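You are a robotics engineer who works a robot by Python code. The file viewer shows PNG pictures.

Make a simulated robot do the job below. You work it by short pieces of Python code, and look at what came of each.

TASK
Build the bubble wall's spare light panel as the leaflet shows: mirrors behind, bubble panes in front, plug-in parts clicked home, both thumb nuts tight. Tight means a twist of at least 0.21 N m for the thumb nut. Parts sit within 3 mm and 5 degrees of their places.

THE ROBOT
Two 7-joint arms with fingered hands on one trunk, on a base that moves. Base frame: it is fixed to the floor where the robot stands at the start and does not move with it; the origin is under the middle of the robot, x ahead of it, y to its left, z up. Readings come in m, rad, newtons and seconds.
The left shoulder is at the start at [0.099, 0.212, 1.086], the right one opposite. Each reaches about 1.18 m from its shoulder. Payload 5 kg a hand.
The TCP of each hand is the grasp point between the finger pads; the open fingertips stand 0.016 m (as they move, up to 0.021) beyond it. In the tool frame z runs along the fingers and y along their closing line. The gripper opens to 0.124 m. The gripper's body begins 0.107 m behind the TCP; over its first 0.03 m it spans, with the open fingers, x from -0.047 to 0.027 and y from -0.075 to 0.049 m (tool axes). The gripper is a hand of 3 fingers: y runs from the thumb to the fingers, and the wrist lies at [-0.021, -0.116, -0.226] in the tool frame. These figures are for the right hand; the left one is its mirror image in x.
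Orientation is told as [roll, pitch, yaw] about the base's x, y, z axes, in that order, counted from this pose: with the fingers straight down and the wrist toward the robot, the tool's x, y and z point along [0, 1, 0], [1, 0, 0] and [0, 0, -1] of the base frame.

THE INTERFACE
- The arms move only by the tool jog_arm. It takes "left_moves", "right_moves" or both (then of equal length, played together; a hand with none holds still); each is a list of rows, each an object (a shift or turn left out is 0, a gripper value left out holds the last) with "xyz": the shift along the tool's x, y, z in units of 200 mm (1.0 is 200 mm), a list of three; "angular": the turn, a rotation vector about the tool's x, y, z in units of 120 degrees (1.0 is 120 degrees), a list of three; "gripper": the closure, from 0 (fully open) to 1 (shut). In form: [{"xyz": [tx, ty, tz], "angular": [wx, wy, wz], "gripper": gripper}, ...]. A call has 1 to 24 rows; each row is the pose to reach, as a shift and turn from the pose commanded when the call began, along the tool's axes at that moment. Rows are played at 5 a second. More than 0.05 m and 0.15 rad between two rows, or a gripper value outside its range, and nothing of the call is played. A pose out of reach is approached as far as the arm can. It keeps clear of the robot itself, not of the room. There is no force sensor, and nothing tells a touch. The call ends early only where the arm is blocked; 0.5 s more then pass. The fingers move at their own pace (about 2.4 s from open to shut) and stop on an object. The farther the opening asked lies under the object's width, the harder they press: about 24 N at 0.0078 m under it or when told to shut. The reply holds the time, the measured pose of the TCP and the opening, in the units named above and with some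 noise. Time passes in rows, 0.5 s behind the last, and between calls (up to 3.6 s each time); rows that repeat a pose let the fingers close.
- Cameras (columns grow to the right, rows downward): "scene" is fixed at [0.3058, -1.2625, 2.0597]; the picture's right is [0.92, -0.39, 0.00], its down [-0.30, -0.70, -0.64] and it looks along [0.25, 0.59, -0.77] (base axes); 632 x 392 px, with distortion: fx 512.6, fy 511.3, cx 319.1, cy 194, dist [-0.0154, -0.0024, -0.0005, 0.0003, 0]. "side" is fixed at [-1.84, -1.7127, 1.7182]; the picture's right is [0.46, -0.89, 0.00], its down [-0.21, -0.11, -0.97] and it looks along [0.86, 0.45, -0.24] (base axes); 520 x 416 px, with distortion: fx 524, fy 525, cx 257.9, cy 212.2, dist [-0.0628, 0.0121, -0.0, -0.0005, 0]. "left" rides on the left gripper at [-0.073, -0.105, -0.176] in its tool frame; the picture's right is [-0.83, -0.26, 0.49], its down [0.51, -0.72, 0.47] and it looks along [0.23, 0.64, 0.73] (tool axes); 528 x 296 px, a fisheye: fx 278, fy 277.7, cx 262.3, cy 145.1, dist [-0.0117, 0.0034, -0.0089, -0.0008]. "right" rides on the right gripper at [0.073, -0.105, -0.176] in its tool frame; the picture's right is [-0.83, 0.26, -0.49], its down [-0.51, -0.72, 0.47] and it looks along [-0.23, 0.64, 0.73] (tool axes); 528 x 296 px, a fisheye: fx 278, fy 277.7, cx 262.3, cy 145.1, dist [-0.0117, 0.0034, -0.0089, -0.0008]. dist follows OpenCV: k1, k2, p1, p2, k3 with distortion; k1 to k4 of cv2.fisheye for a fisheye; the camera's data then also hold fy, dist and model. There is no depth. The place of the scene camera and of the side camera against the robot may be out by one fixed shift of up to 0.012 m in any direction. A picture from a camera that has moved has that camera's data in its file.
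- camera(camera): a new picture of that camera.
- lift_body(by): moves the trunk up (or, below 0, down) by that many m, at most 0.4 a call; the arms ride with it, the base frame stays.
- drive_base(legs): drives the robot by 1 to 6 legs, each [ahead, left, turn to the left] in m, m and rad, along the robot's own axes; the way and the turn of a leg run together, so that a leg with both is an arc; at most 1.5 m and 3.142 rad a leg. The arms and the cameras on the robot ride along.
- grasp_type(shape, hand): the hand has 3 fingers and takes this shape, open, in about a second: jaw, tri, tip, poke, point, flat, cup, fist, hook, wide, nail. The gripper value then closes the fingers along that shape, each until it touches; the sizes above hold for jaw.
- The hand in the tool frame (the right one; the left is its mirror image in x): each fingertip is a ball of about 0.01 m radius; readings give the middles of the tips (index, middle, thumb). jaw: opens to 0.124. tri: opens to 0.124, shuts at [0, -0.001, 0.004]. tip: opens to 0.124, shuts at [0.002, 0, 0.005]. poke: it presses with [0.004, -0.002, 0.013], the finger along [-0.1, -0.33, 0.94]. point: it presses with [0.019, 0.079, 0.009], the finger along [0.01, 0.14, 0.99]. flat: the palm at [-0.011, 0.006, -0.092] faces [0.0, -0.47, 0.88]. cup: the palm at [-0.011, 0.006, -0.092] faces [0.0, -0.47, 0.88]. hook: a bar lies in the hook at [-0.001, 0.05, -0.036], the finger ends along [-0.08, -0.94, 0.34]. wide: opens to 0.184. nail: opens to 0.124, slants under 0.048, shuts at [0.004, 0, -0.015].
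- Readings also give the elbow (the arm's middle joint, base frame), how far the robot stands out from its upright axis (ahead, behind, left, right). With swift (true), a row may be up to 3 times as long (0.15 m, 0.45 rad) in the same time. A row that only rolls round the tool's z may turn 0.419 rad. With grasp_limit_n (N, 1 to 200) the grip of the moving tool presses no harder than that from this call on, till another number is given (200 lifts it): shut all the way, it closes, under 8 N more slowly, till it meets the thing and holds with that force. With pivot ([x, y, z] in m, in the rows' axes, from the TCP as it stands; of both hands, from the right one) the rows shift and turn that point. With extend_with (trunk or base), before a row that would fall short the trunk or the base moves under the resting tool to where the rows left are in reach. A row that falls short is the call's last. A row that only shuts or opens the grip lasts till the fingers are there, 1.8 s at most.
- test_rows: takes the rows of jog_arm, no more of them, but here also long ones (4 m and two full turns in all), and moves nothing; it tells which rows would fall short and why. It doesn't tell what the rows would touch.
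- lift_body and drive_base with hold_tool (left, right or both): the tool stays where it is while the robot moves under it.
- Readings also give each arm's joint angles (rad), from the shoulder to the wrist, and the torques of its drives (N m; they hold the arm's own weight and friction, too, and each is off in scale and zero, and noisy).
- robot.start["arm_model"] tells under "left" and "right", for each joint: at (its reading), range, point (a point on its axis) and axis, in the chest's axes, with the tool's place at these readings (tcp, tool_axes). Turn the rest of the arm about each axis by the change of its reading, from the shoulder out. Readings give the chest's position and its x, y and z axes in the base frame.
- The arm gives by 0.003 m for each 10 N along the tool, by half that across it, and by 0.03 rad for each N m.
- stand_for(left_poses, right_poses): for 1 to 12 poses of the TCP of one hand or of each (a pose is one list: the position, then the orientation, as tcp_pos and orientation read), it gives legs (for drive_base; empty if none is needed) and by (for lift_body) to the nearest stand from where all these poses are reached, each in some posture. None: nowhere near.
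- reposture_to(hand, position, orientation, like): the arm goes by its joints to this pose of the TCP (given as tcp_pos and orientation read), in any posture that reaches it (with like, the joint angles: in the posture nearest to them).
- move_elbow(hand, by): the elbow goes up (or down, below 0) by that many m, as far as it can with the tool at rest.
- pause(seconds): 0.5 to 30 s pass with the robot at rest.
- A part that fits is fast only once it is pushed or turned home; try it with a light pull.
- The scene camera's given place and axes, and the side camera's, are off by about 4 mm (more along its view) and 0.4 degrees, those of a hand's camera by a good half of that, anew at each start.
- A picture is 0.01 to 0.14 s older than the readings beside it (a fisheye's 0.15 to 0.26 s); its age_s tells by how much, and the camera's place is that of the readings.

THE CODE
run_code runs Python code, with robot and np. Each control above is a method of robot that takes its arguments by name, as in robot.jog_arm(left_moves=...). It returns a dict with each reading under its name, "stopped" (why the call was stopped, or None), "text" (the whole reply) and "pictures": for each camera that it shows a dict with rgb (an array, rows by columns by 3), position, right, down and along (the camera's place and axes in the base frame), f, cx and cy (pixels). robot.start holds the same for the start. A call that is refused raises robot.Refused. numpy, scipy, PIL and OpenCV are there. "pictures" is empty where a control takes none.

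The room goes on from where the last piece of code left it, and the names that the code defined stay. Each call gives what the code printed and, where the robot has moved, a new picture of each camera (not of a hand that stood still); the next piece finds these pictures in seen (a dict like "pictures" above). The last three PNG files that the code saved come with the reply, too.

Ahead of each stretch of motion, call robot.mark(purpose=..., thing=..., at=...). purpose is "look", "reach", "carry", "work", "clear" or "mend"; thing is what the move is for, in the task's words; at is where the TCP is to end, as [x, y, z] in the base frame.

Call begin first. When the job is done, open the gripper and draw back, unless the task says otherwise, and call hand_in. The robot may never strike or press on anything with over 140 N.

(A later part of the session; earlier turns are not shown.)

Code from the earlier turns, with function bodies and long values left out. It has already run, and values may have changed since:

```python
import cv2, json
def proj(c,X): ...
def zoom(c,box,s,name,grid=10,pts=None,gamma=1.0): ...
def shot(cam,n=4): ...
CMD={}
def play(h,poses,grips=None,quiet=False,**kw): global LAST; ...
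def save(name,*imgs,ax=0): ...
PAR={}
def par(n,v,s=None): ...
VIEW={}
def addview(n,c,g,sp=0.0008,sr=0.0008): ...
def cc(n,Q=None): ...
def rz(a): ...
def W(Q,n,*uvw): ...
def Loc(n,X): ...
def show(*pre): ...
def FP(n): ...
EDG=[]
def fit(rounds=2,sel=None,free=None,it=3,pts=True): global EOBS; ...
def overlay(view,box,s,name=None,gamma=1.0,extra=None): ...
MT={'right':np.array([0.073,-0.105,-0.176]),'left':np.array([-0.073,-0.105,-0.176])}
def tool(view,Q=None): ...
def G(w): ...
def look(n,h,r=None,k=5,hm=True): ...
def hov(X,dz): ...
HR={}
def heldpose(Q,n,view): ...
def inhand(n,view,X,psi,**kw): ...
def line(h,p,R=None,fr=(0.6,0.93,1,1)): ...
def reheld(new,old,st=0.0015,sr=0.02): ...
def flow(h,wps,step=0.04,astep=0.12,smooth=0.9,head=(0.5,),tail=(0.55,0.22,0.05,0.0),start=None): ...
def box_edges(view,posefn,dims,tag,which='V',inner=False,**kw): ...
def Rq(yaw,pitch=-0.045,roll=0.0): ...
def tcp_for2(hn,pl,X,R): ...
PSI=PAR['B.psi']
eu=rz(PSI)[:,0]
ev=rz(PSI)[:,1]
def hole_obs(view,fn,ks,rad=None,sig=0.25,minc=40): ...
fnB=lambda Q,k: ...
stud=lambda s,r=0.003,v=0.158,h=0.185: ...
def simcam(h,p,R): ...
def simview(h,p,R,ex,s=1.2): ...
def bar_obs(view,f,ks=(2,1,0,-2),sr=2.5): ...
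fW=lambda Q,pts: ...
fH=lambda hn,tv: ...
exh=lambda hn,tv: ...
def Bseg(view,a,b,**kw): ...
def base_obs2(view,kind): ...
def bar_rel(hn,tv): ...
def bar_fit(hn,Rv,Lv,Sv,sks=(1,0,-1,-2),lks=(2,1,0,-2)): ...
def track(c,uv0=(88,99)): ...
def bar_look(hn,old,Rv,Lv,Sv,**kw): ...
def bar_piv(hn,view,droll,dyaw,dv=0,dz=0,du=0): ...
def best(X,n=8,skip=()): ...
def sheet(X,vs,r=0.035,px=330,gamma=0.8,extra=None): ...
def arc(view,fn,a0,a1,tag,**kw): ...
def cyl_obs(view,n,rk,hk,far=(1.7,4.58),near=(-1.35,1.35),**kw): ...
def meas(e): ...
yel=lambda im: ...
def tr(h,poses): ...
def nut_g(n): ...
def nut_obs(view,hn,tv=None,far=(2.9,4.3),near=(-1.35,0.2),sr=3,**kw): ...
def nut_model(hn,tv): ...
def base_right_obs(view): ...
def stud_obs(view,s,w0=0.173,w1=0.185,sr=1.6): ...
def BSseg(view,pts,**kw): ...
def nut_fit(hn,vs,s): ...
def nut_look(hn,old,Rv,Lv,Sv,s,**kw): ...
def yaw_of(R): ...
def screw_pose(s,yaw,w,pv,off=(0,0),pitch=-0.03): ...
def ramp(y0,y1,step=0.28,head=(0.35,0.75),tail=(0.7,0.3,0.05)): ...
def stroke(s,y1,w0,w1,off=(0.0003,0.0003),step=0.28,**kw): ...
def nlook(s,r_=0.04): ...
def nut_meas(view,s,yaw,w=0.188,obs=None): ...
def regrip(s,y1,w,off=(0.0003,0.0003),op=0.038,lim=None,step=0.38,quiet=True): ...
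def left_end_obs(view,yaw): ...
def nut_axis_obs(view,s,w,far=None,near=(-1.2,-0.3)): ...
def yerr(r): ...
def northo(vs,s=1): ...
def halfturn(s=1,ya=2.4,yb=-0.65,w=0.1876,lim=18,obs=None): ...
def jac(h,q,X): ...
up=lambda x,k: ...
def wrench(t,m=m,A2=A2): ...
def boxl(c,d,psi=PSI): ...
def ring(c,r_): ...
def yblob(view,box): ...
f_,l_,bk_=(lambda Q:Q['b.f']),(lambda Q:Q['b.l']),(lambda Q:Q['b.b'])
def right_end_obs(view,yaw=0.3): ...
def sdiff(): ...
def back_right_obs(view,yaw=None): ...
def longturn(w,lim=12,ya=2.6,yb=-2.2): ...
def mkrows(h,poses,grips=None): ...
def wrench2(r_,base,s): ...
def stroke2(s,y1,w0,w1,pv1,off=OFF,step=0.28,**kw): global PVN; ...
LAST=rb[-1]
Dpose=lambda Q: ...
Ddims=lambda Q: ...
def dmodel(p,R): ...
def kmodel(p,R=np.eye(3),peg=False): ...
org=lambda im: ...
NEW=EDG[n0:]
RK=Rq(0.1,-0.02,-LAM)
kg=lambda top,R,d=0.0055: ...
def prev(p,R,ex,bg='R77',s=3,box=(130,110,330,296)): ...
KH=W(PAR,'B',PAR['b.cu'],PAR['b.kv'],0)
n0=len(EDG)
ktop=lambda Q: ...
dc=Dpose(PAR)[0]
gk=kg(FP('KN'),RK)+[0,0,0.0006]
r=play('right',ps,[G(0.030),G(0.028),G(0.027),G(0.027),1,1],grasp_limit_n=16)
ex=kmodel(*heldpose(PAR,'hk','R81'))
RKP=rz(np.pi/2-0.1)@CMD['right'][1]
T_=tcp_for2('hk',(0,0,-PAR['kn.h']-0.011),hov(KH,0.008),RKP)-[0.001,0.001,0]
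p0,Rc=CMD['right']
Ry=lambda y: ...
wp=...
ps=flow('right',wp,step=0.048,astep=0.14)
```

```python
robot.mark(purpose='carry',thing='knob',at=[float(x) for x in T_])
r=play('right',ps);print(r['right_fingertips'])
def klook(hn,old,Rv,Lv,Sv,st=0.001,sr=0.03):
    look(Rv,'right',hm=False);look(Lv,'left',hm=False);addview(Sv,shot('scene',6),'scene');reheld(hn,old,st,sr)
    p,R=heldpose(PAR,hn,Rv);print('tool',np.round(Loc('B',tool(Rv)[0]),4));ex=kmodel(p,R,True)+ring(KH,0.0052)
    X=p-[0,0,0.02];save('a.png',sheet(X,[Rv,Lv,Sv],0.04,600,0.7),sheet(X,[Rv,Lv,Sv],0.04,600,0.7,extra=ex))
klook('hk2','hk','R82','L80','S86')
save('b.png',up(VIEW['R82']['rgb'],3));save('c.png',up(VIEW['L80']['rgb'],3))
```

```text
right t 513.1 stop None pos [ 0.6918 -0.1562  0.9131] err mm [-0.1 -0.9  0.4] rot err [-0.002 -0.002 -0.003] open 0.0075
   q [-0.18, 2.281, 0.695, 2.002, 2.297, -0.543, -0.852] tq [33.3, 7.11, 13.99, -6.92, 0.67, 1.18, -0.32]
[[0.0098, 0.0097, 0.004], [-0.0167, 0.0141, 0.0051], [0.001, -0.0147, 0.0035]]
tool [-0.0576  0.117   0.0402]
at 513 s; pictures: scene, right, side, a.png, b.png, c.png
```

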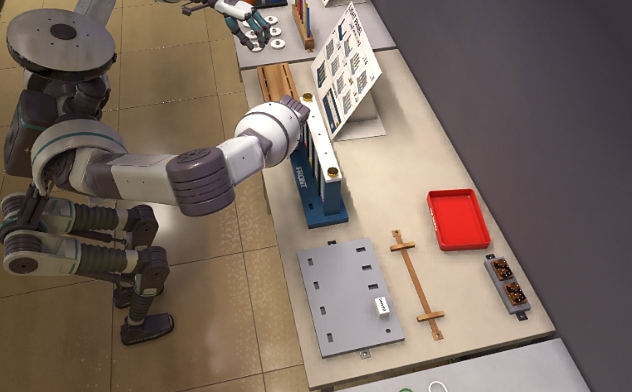

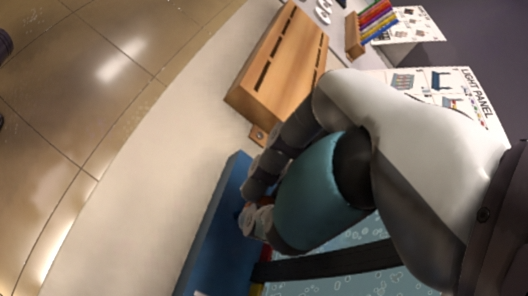

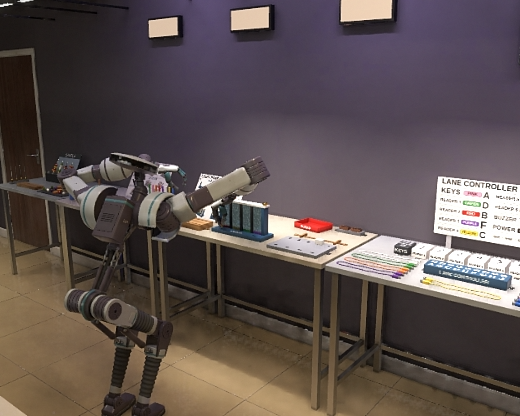

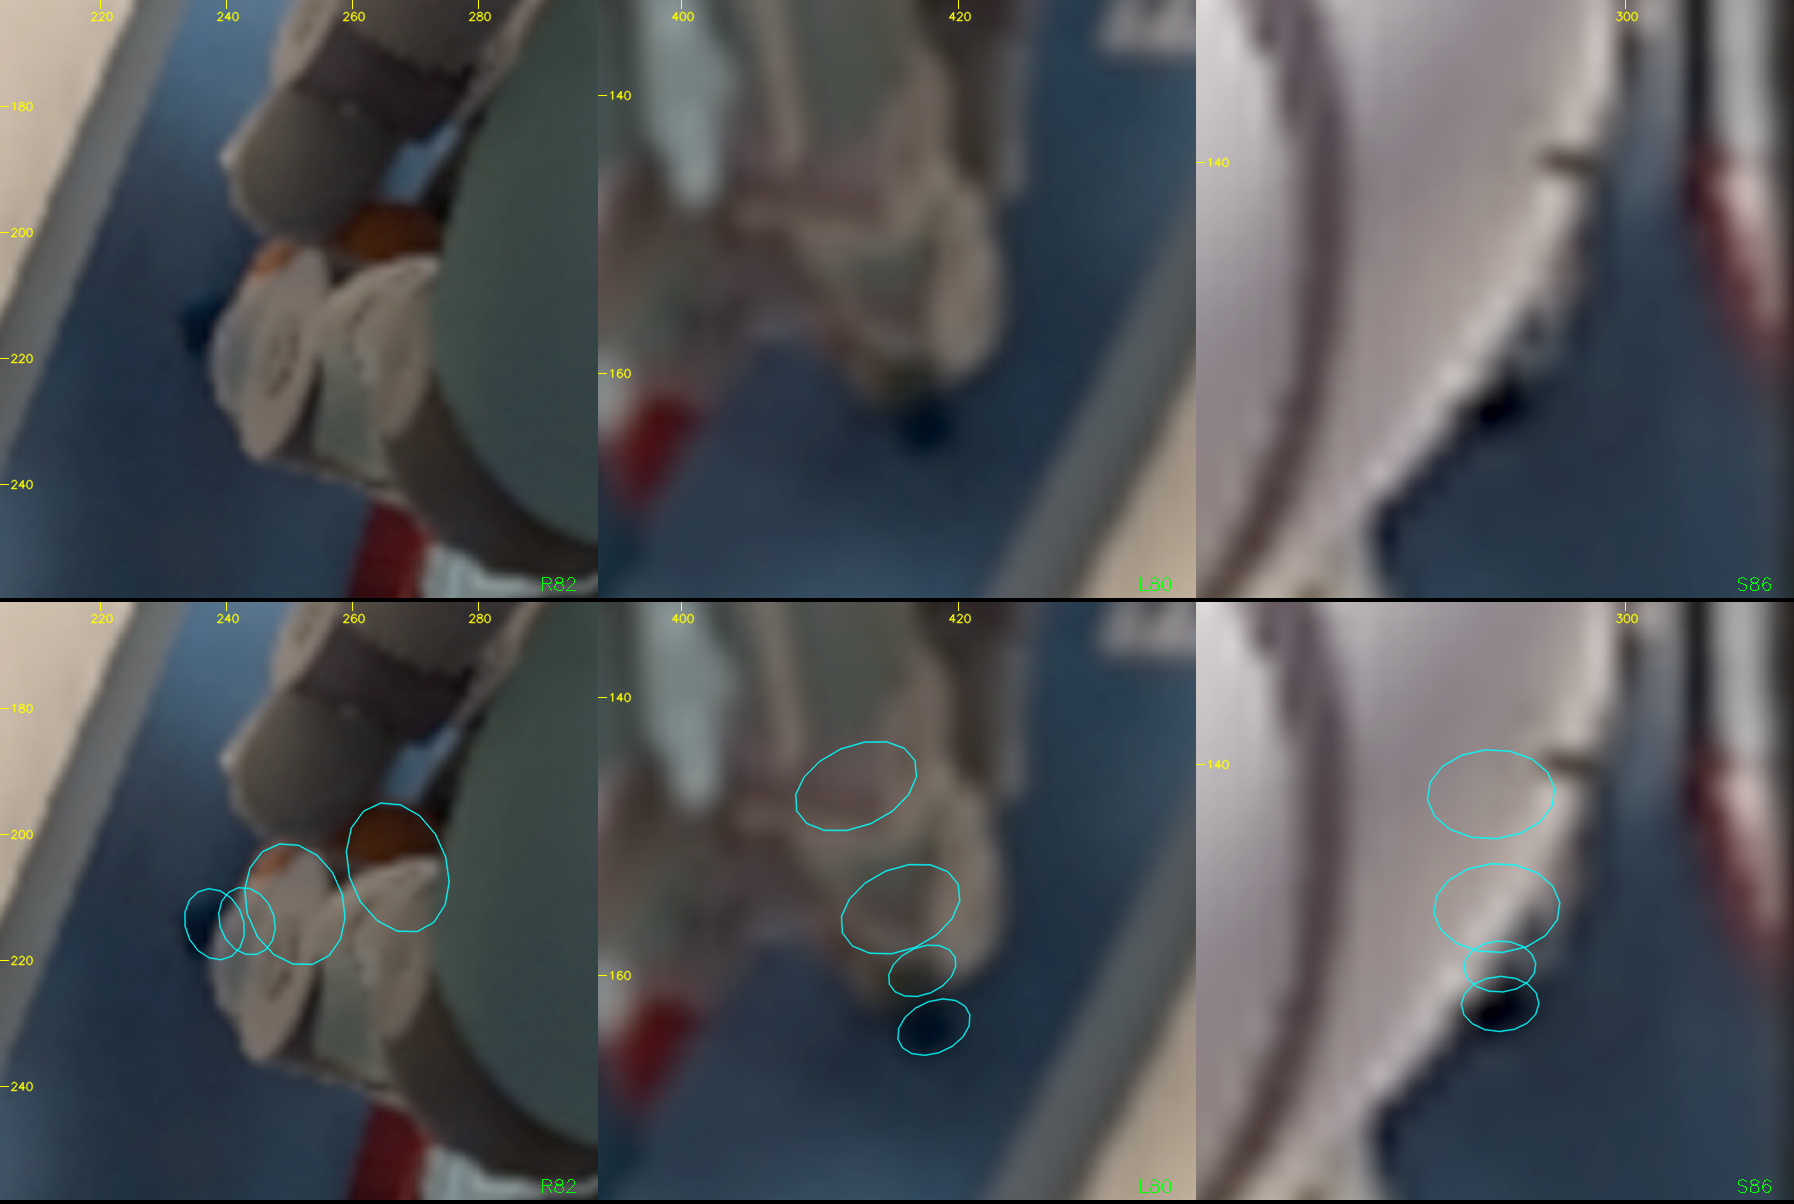

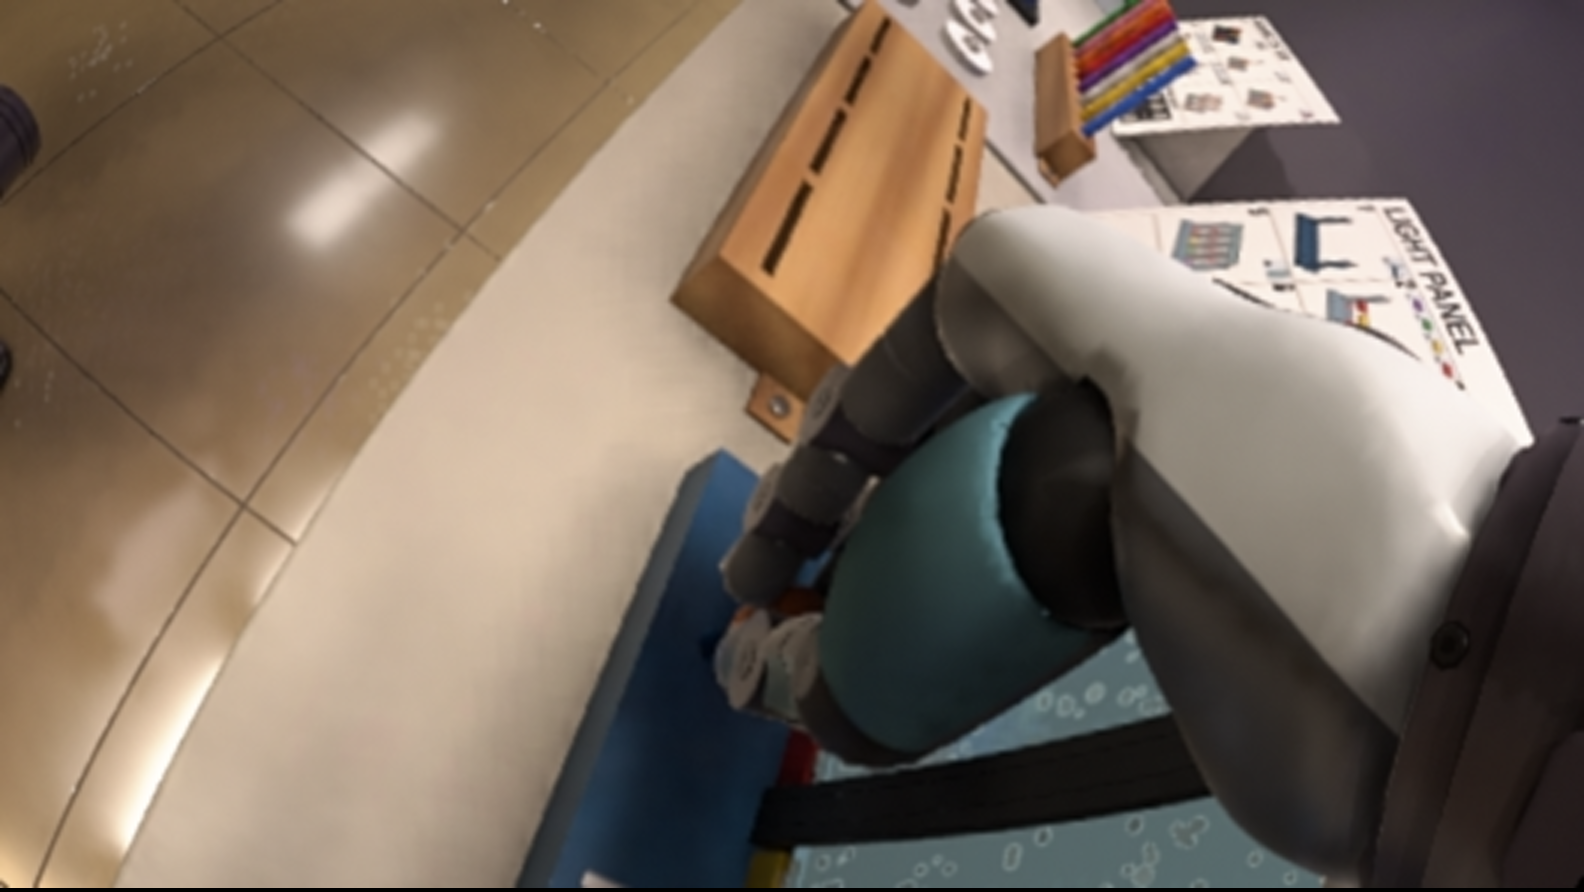

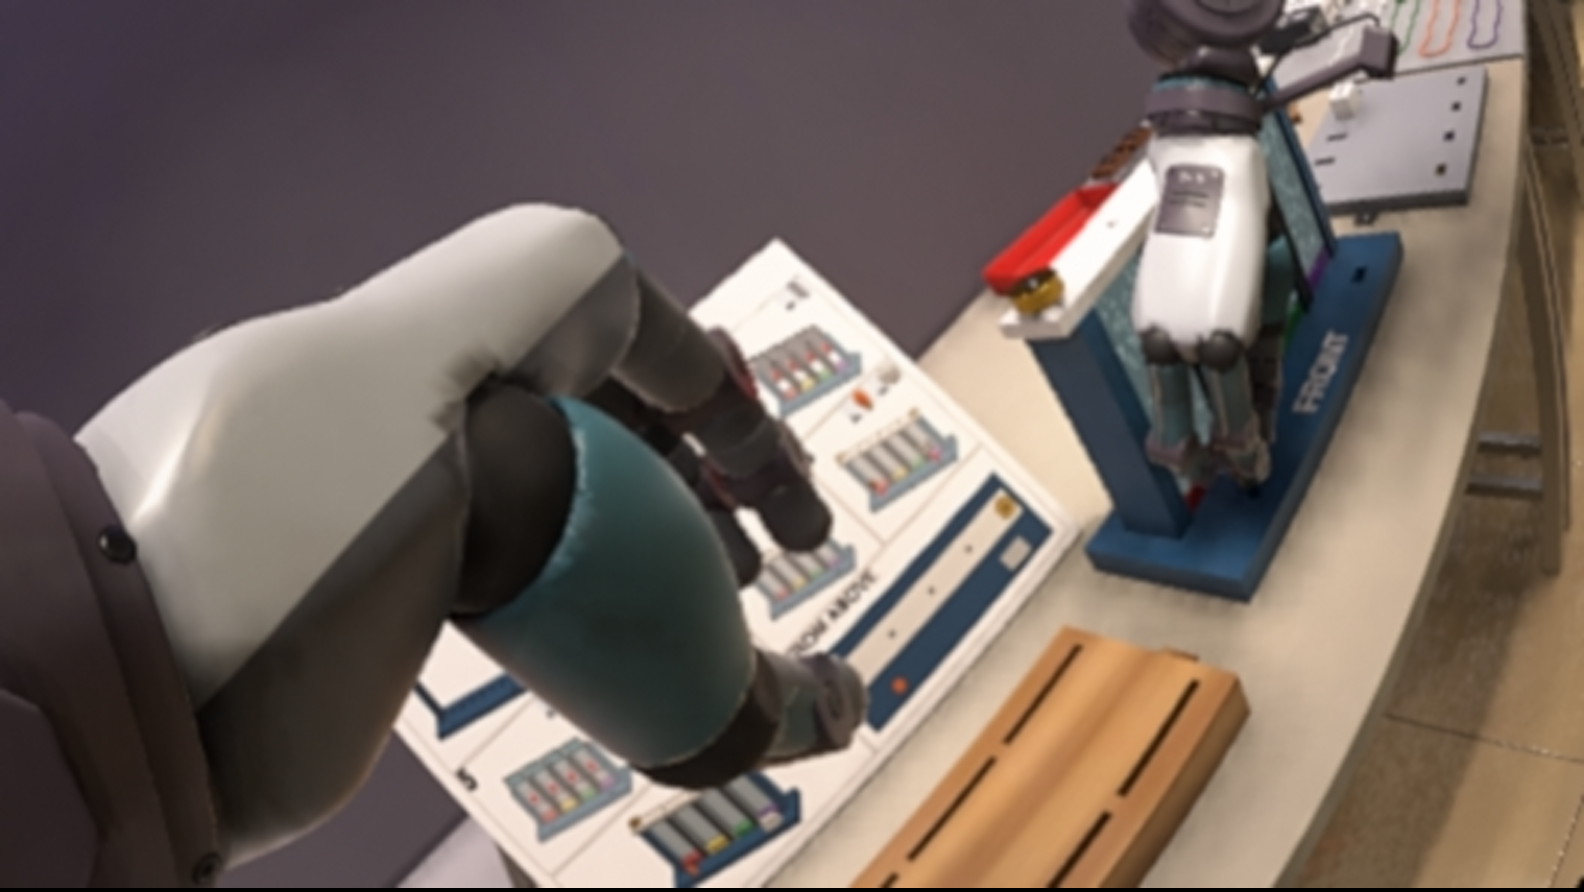

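```python
look('R82','right',k=12,hm=False);look('L80','left',k=16,hm=False)
def kobs(Rv,Lv,hn,hole=True):
    top=lambda Q:(heldpose(Q,hn,Rv)[0],Q['kn.r'],heldpose(Q,hn,Rv)[1])
    def bot(Q): p,R=heldpose(Q,hn,Rv);return p-R[:,2]*Q['kn.h'],Q['kn.r'],R
    arc(Rv,top,3.9,5.2,'cyl',chan=org,sr=2.2);arc(Rv,bot,-1.4,-0.5,'cyl',chan=org,sr=2.2)
    Bseg(Rv,lambda Q:(f_(Q),0.18,-Q['b.t']),lambda Q:(f_(Q),0.05,-Q['b.t']),t0=0.05,t1=0.95,nmax=12,sr=2.5)
    Bseg(Rv,lambda Q:(f_(Q),0.18,0),lambda Q:(f_(Q),0.05,0),t0=0.05,t1=0.95,nmax=12,sr=2.0)
    Bseg(Rv,lambda Q:(f_(Q),l_(Q),0),lambda Q:(-0.058,l_(Q),0),t0=0.1,t1=0.9,nmax=5,sr=2.5)
    if hole:
        arc(Rv,lambda Q:(W(Q,'B',Q['b.cu'],Q['b.kv'],0),Q['b.kr']),-1.6,0.6,'sock',sr=2.2,ming=1.5)
        arc(Lv,lambda Q:(W(Q,'B',Q['b.cu'],Q['b.kv'],0),Q['b.kr']),-2.0,2.0,'sock',sr=1.8,ming=1.5)
    Bseg(Lv,lambda Q:(f_(Q),0.18,-Q['b.t']),lambda Q:(f_(Q),-0.17,-Q['b.t']),t0=0.05,t1=0.95,nmax=14,sr=2.5)
    Bseg(Lv,lambda Q:(f_(Q),l_(Q),-Q['b.t']),lambda Q:(bk_(Q),l_(Q),-Q['b.t']),t0=0.05,t1=0.95,nmax=10,sr=2.5)
kobs('R82','L80','hk2')
fit(3,sel=lambda e:e['view'] in('R82','L80'),free=lambda k:k.split('.')[0] in('R82','L80','hk2'));show('hk2','R82','L80')
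p,R=heldpose(PAR,'hk2','R82');print('foot rel',np.round((Loc('B',p-R[:,2]*(PAR['kn.h']+0.011))-Loc('B',KH))*1e3,1),'axis',np.round(rz(PSI).T@R[:,2],3))
ex=kmodel(p,R,True)+ring(KH,0.0052);X=p-[0,0,0.024]
def enh(o): o=o.astype(float);return np.clip((o-25)*2.2,0,255).astype(np.uint8)
save('a.png',enh(sheet(X,['R82','L80'],0.025,800,0.7)),enh(sheet(X,['R82','L80'],0.025,800,0.7,extra=ex)))
```

```text
{'R82': (40, 0.09), 'L80': (28, 0.2)}
hk2.t0=-4.7(0.4)  hk2.w0=7.4(16.8)  hk2.t1=1.3(0.5)  hk2.w1=3.8(26.6)  hk2.t2=0.2(0.8)  hk2.w2=0.0(30.0)
R82.p0=-0.1(0.3)  R82.r0=0.4(0.8)  R82.p1=1.0(0.4)  R82.r1=-0.1(0.8)  R82.p2=0.4(0.5)  R82.r2=0.2(0.8)
L80.p0=-0.6(0.5)  L80.r0=-0.2(0.7)  L80.p1=-0.4(0.5)  L80.r1=0.3(0.7)  L80.p2=-0.0(0.5)  L80.r2=-0.6(0.7)
foot rel [-0.3 -0.7  9.4] axis [0.007 0.001 1.   ]
at 513 s; pictures: a.png
```

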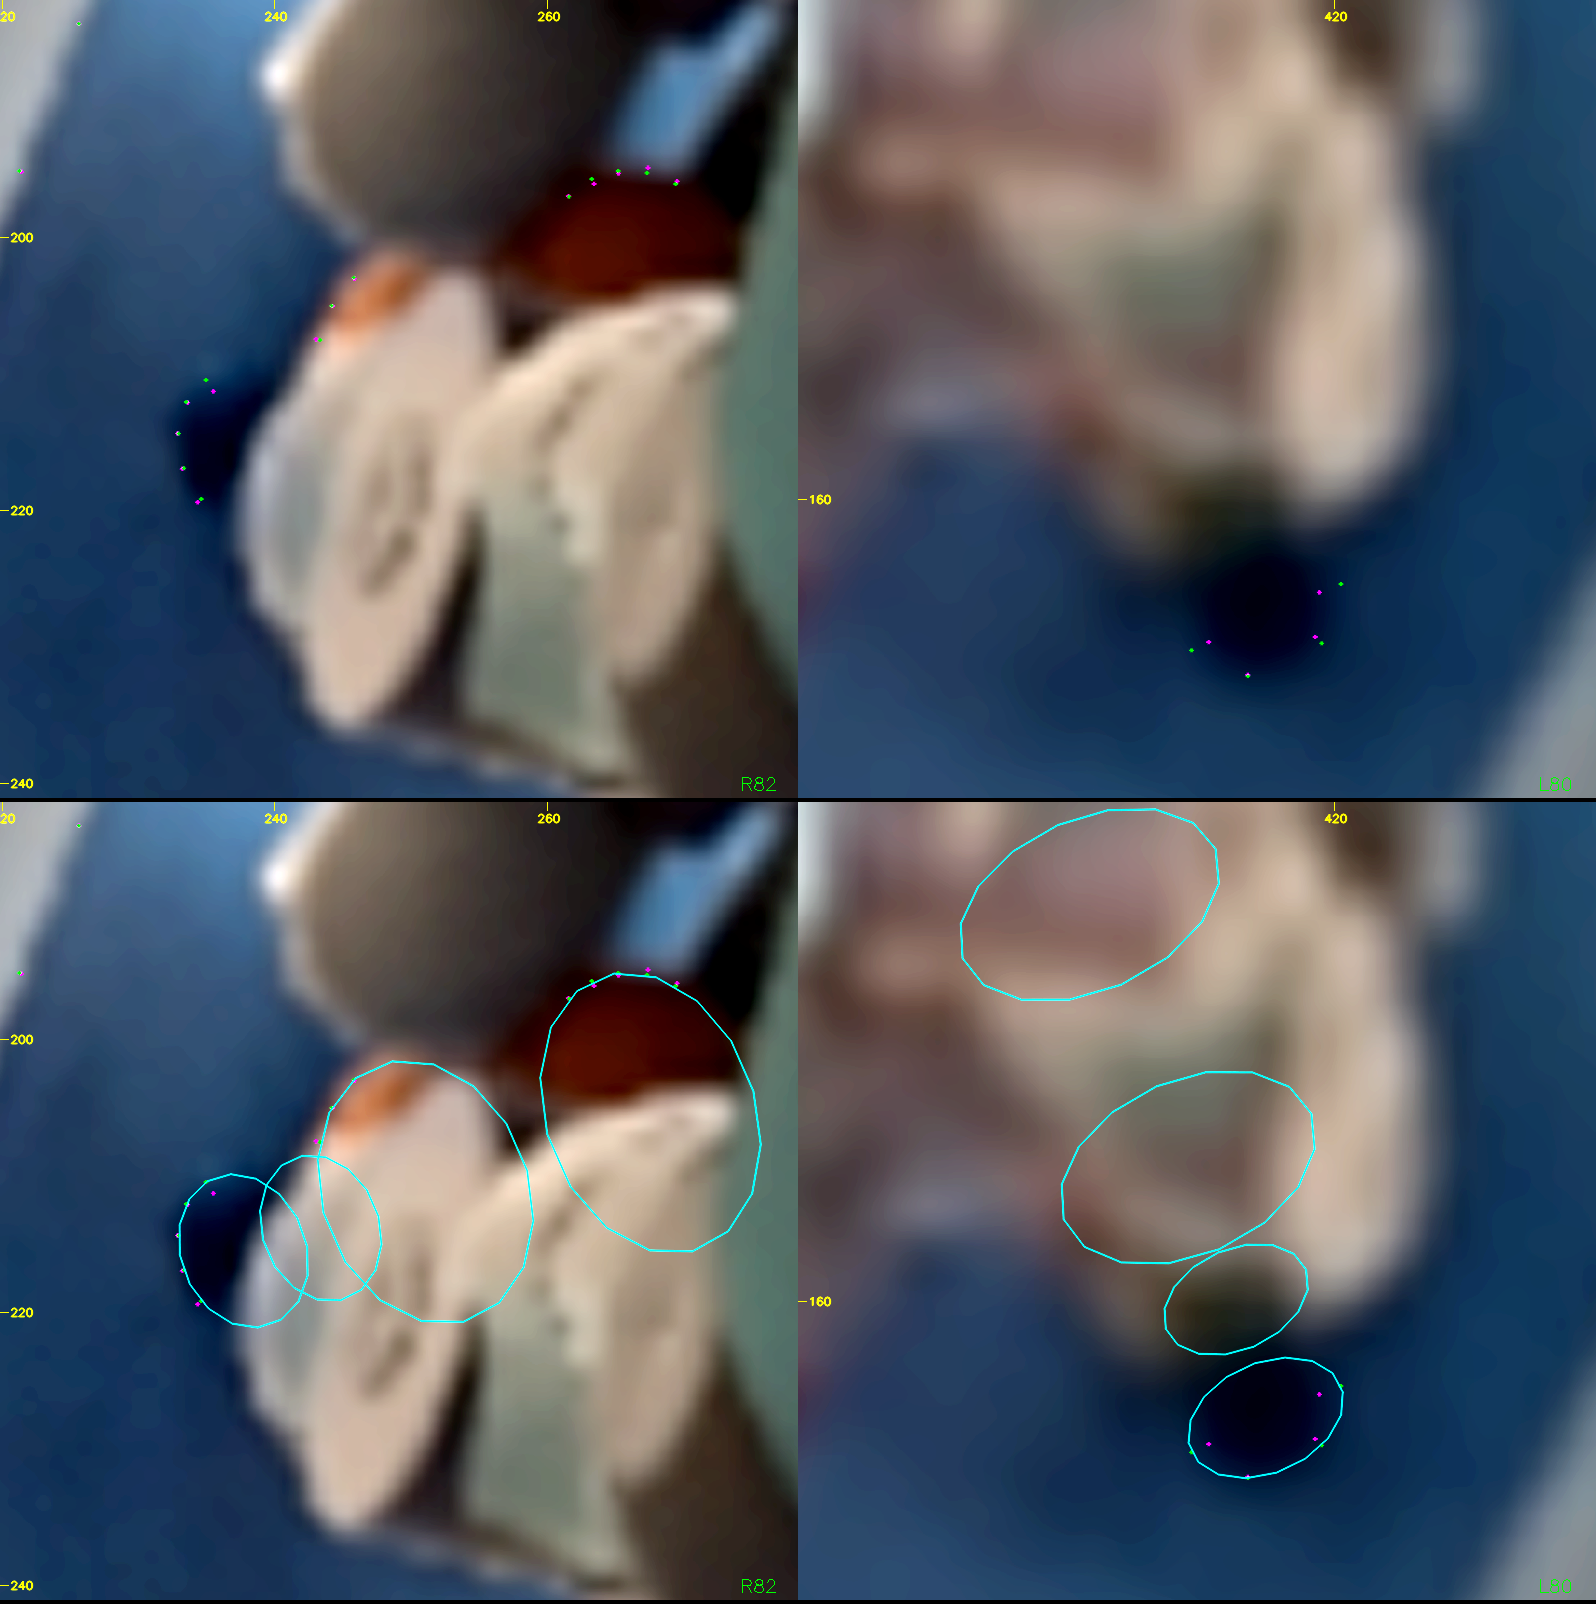

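```python
def chview(v,box,s,fn,lo,hi,ex=None):
    im=VIEW[v]['img'] if 'img' in VIEW[v] else VIEW[v]['rgb'];im=VIEW[v]['rgb'].astype(np.float32)
    g=np.clip((fn(im)-lo)/(hi-lo),0,1)
    xs,ys=np.meshgrid(np.arange(box[0],box[2],1/s),np.arange(box[1],box[3],1/s))
    o=cv2.applyColorMap((cv2.remap(g.astype(np.float32),xs.astype(np.float32)-OFS,ys.astype(np.float32)-OFS,cv2.INTER_CUBIC).clip(0,1)*255).astype(np.uint8),cv2.COLORMAP_TURBO)[...,::-1].copy()
    for A,B_ in ex or []:
        u=(proj(cc(v),np.linspace(A,B_,4))-box[:2])*s
        for a,b in zip(u,u[1:]): cv2.line(o,tuple(int(x) for x in a),tuple(int(x) for x in b),(255,255,255),1,cv2.LINE_AA)
    return o
OFS=0.0
A_=VIEW['L80']['rgb'].astype(int)
np.set_printoptions(linewidth=220)
print('R-B');print((A_[...,0]-A_[...,2])[152:168,406:424]);print('R-G');print((A_[...,0]-A_[...,1])[152:168,406:424]);print('G');print((A_[...,1])[152:168,406:424])
print(proj(cc('L80'),np.array([p-R[:,2]*PAR['kn.h'],p-R[:,2]*(PAR['kn.h']+0.011),KH,KH+0.001*eu,KH+0.001*ev,hov(KH,0.001)])))
```

```text
R-B
[[  8   8   8  10  11  11   9   7   6   5   5   7  11  16  18  15   8  -4]
 [  6   6   7   8  10  10   8   6   4   3   4   7  12  17  18  16   9  -3]
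 [  4   4   6   8   9  10   9   7   6   5   5   9  13  18  19  17   9  -3]
 [  2   1   4   7  10  12  12  10   8   7   8  11  14  18  19  16   8  -3]
 [ -1  -2   0   5  10  13  14  12  10   8   9  11  14  18  18  15   7  -5]
 [ -4  -7  -6  -1   6  12  14  12  10   8   8  10  13  15  16  13   4  -7]
 [ -9 -12 -12  -8  -1   7  12  12  10   8   7   7  10  13  12   8  -1 -11]
 [-13 -17 -18 -15  -9  -1   5  10  10   8   6   6   7   8   6   2  -7 -15]
 [-17 -19 -20 -19 -15  -9  -1   6   9   8   4   2   2   1  -1  -7 -13 -19]
 [-18 -20 -21 -21 -19 -15  -7   0   5   4   1  -3  -5  -7  -9 -15 -19 -22]
 [-20 -20 -21 -20 -20 -18 -13  -7  -3  -2  -5  -8 -10 -12 -16 -19 -21 -23]
 [-19 -20 -20 -20 -19 -19 -16 -13 -10 -10 -10 -12 -13 -15 -19 -20 -22 -23]
 [-20 -20 -19 -19 -19 -19 -17 -17 -16 -15 -15 -14 -15 -17 -19 -21 -22 -23]
 [-21 -20 -20 -20 -19 -19 -19 -19 -19 -19 -18 -17 -16 -17 -19 -21 -22 -24]
 [-20 -20 -20 -20 -19 -20 -20 -20 -21 -21 -20 -19 -18 -18 -20 -21 -22 -23]
 [-22 -21 -20 -21 -20 -21 -20 -21 -22 -22 -21 -21 -21 -20 -21 -22 -22 -24]]
R-G
[[  8   8   7   7   7   5   3   1   0   0   0   2   5   8   9   8   5  -1]
 [  7   6   6   7   7   5   3   1  -1  -1   0   3   6   9  10   8   5  -1]
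 [  5   5   7   7   7   7   5   3   2   1   2   5   8  11  10   9   5  -1]
 [  4   4   6   7   9   9   8   6   5   5   6   8   9  10  10   9   5   0]
 [  2   2   3   6  10  11  11   8   7   6   7   8   9  11  10   8   5  -2]
 [  1   0   0   3   8  11  11   8   7   5   5   7   8   8   9   7   3  -2]
 [ -2  -4  -3  -1   4   7   9   8   6   5   4   4   6   7   6   4   1  -4]
 [ -4  -6  -7  -5  -1   3   5   7   5   3   2   2   4   5   3   2  -2  -7]
 [ -6  -7  -8  -7  -5  -2   2   4   5   3   0   0   0   1   0  -2  -5  -9]
 [ -6  -8  -8  -8  -7  -6  -2   1   2   1  -1  -3  -3  -2  -3  -6  -9 -10]
 [ -8  -8  -9  -8  -8  -7  -5  -2  -1  -1  -3  -5  -4  -5  -7  -9  -9 -11]
 [ -7  -8  -8  -8  -8  -8  -7  -5  -4  -4  -4  -5  -5  -7  -8  -9 -10 -10]
 [ -8  -8  -8  -8  -8  -9  -7  -7  -7  -7  -6  -6  -6  -7  -8  -9 -10 -11]
 [ -8  -8  -8  -8  -8  -8  -8  -7  -8  -8  -7  -7  -6  -7  -9 -10 -10 -11]
 [ -8  -8  -8  -9  -8  -8  -8  -9  -9  -9  -9  -9  -8  -8  -9  -9 -10 -11]
 [ -9  -9  -9  -9  -9  -9  -9  -9  -9 -10 -10 -10 -10  -9 -10 -10 -11 -11]]
G
[[31 30 34 44 54 58 55 51 51 50 48 43 42 59 66 75 72 44]
 [32 31 32 36 45 52 51 46 45 45 44 40 45 62 69 76 70 44]
 [34 34 32 33 37 44 48 44 42 42 41 39 49 66 73 74 65 43]
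 [36 37 37 37 37 41 46 43 39 37 36 37 53 72 75 70 62 43]
 [41 42 42 42 40 39 42 44 42 39 36 38 55 73 75 68 61 42]
 [44 44 41 39 37 33 36 45 48 48 45 42 55 73 74 70 60 36]
 [32 33 33 33 32 29 29 37 43 48 49 46 53 68 74 71 53 30]
 [26 27 30 30 28 27 31 34 34 36 34 32 38 56 67 56 35 23]
 [27 28 29 28 26 25 30 35 30 24 22 22 26 40 43 32 21 22]
 [27 28 28 27 25 24 26 31 29 22 18 18 18 24 22 19 20 22]
 [28 28 28 27 26 24 22 23 23 18 15 12 10 14 17 20 21 23]
 [27 28 27 26 26 24 21 18 17 14 10  7  6 10 16 21 22 23]
 [27 27 27 26 25 24 21 18 18 16  9  6  6  9 16 21 22 23]
 [27 27 26 25 24 23 22 20 20 19 12  8  8 12 18 21 22 23]
 [28 27 26 25 23 22 22 22 22 22 19 16 16 18 20 21 22 24]
 [29 28 28 26 24 23 23 23 23 25 24 23 22 22 22 22 24 25]]
[[415.0653 155.4711]
 [416.6924 159.9326]
 [417.6906 163.9155]
 [417.234  163.8625]
 [417.4784 164.3034]
 [417.5536 163.5233]]
at 513 s; pictures: none, as the robot has not moved
```

```python
def enh2(v,box,s,lo=15,hi=130): 
    o=zoom(VIEW[v],box,s,None,10,gamma=0.7).astype(float);return np.clip((o-lo)*255/(hi-lo),0,255).astype(np.uint8)
save('a.png',np.concatenate([enh2('R81',(232,188,282,228),18,10,220),enh2('R82',(232,188,282,228),18,10,150)],1))
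```

```text
at 513 s; pictures: a.png
```

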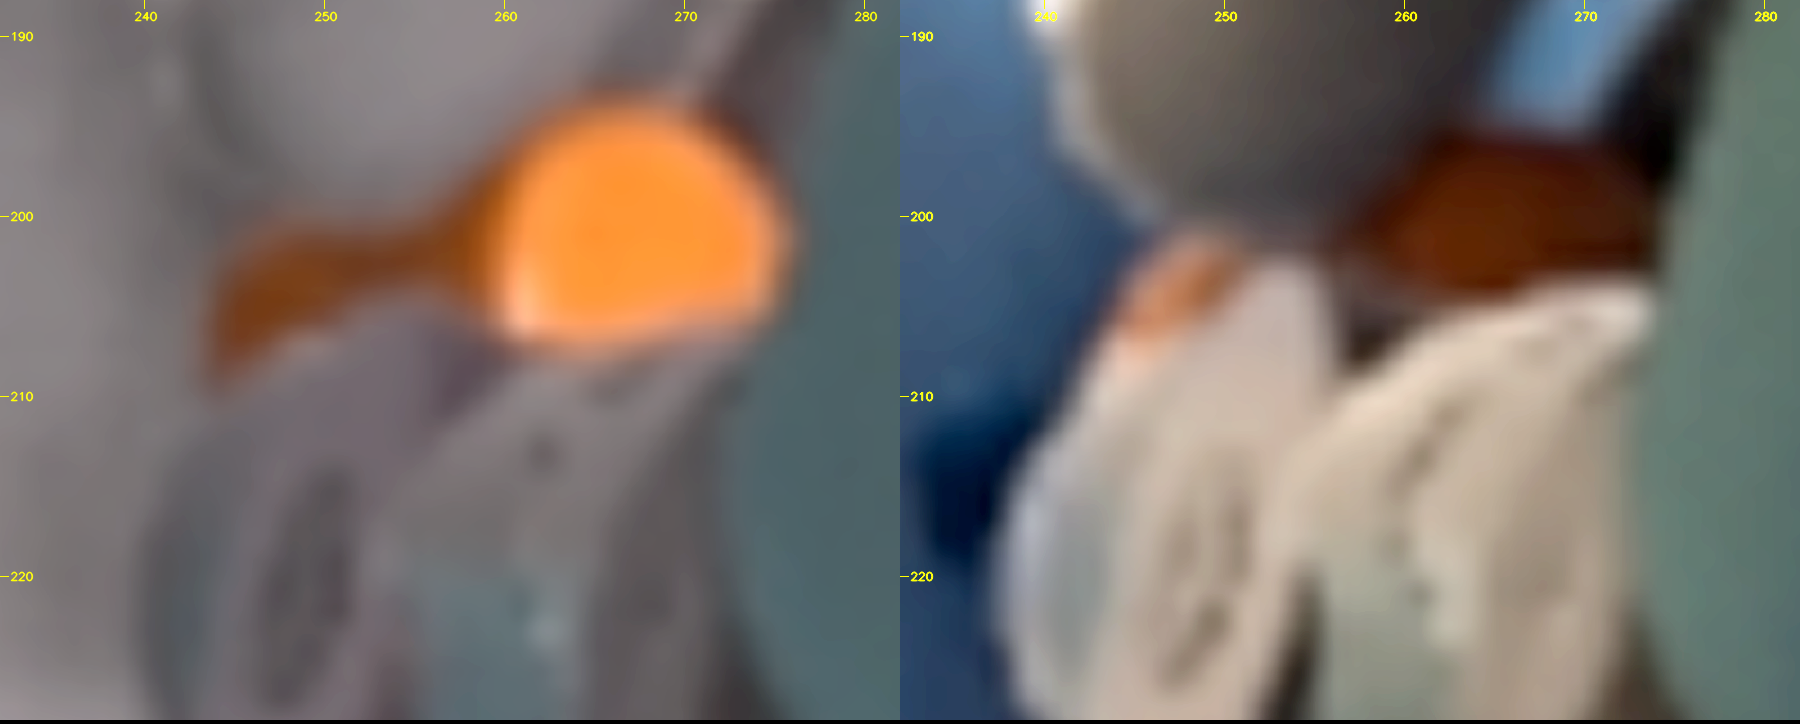

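```python
DS=W(PAR,'B',PAR['b.cu'],PAR['b.cv'],0)
print({k:round(PAR[k],4) for k in PAR if k.startswith(('K.','k.'))},np.round(Loc('B',np.array([PAR['K.x'],PAR['K.y'],PAR['K.z']])),3))
print(np.round(Loc('B',CMD['left'][0]),3),np.round(Loc('B',np.array(LAST['left_elbow'])),3),np.round(Loc('B',np.array(LAST['right_elbow'])),3),LAST['left_joint angles'],LAST['left_opening'])
for yaw,pit,cam in[(-0.62,-0.47,(-0.27,0.33,0.19)),(-0.62,-0.7,(-0.27,0.32,0.135)),(-0.55,-0.75,(-0.28,0.31,0.125)),(-0.5,-0.75,(-0.28,0.29,0.125)),(-0.6,-0.8,(-0.29,0.30,0.12))]:
    R=Rq(yaw,pit);p=W(PAR,'B',*cam)-R@MT['left'];c=simcam('left',p,R)
    d=np.array(cam)-Loc('B',KH);d2=np.array(cam)-Loc('B',DS)
    print(yaw,pit,'tcp',np.round(Loc('B',p),3),'px',np.round(proj(c,hov(KH,0.01))),np.round(proj(c,hov(DS,0.01))),'dist/el',round(np.linalg.norm(d),2),round(np.degrees(np.arcsin(d[2]/np.linalg.norm(d)))),round(np.linalg.norm(d2),2),round(np.degrees(np.arcsin(d2[2]/np.linalg.norm(d2)))),tr('left',flow('left',[(p,R)]))[:150])
```

```text
{'K.x': np.float64(0.7225), 'K.y': np.float64(-0.0282), 'K.z': np.float64(0.8855), 'K.psi': np.float64(-0.1753), 'k.u': np.float64(0.0589), 'k.l': np.float64(0.3283), 'k.mu': np.float64(0.0401), 'k.gu': np.float64(-0.0392), 'k.v0': np.float64(0.0451), 'k.p': np.float64(0.0796), 'k.h': np.float64(0.1139), 'k.t': np.float64(0.0316)} [-0.051  0.248  0.012]
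[-0.115  0.39   0.235] [-0.58  0.83  0.29] [-0.32  -0.34   0.423] [2.536, 1.171, -1.555, 2.176, 1.531, -0.684, 0.365] 0.0305
-0.62 -0.47 tcp [-0.087  0.289  0.081] px [372. 130.] [430.  45.] dist/el 0.36 32 0.53 21 every row is in reach
-0.62 -0.7 tcp [-0.07   0.267  0.068] px [382. 154.] [448.  71.] dist/el 0.32 25 0.51 15 every row is in reach
-0.55 -0.75 tcp [-0.074  0.269  0.068] px [390. 156.] [463.  73.] dist/el 0.32 23 0.5 14 every row is in reach
-0.5 -0.75 tcp [-0.072  0.26   0.068] px [391. 160.] [471.  72.] dist/el 0.31 24 0.49 15 every row is in reach
-0.6 -0.8 tcp [-0.084  0.248  0.073] px [372. 176.] [451.  92.] dist/el 0.32 22 0.5 14 every row is in reach
at 513 s; pictures: scene, side
```

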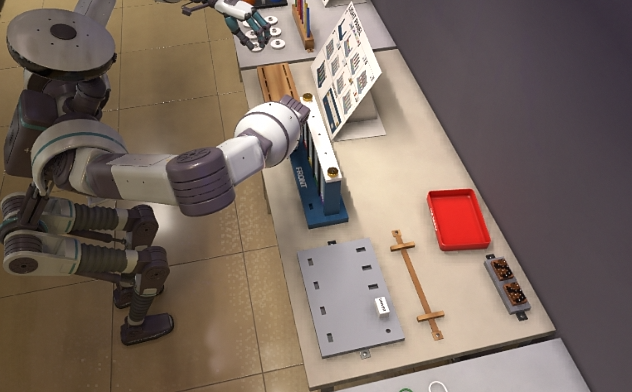

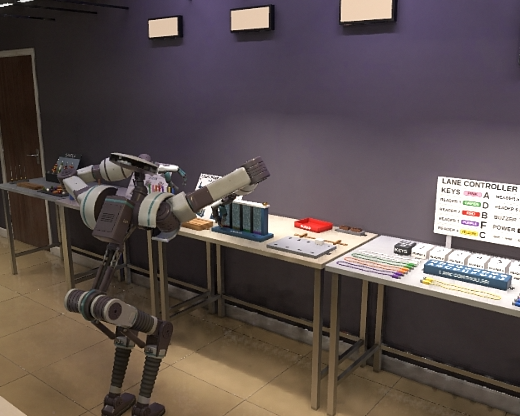

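```python
RL=Rq(-0.55,-0.75);pl=W(PAR,'B',-0.28,0.31,0.125)-RL@MT['left']
ps=flow('left',[(pl,RL)],step=0.045);print(len(ps))
robot.mark(purpose='look',thing='knob',at=[float(x) for x in pl])
r=play('left',ps)
klook('hk3','hk','R83','L81','S87',0.0015,0.08);look('L81','left',k=12,hm=False)
save('c.png',up(VIEW['L81']['rgb'],3))
p,R=heldpose(PAR,'hk3','R83');ex=kmodel(p,R,True)+ring(KH,0.0052);X=p-[0,0,0.024]
save('a.png',enh(sheet(X,['R83','L81'],0.025,800,0.7)),enh(sheet(X,['R83','L81'],0.025,800,0.7,extra=ex)))
```

```text
9
left t 515.0 stop None pos [ 0.7019 -0.0037  0.9414] err mm [-1.5 -0.8  0.5] rot err [-0.003  0.003 -0.   ] open 0.0305
   q [1.901, 0.972, -1.398, 2.292, 0.213, -0.611, 1.223] tq [30.09, 10.9, 9.15, -2.32, -0.51, 1.96, 0.08]
tool [-0.0572  0.1172  0.0399]
at 515 s; pictures: scene, left, side, c.png, a.png
```

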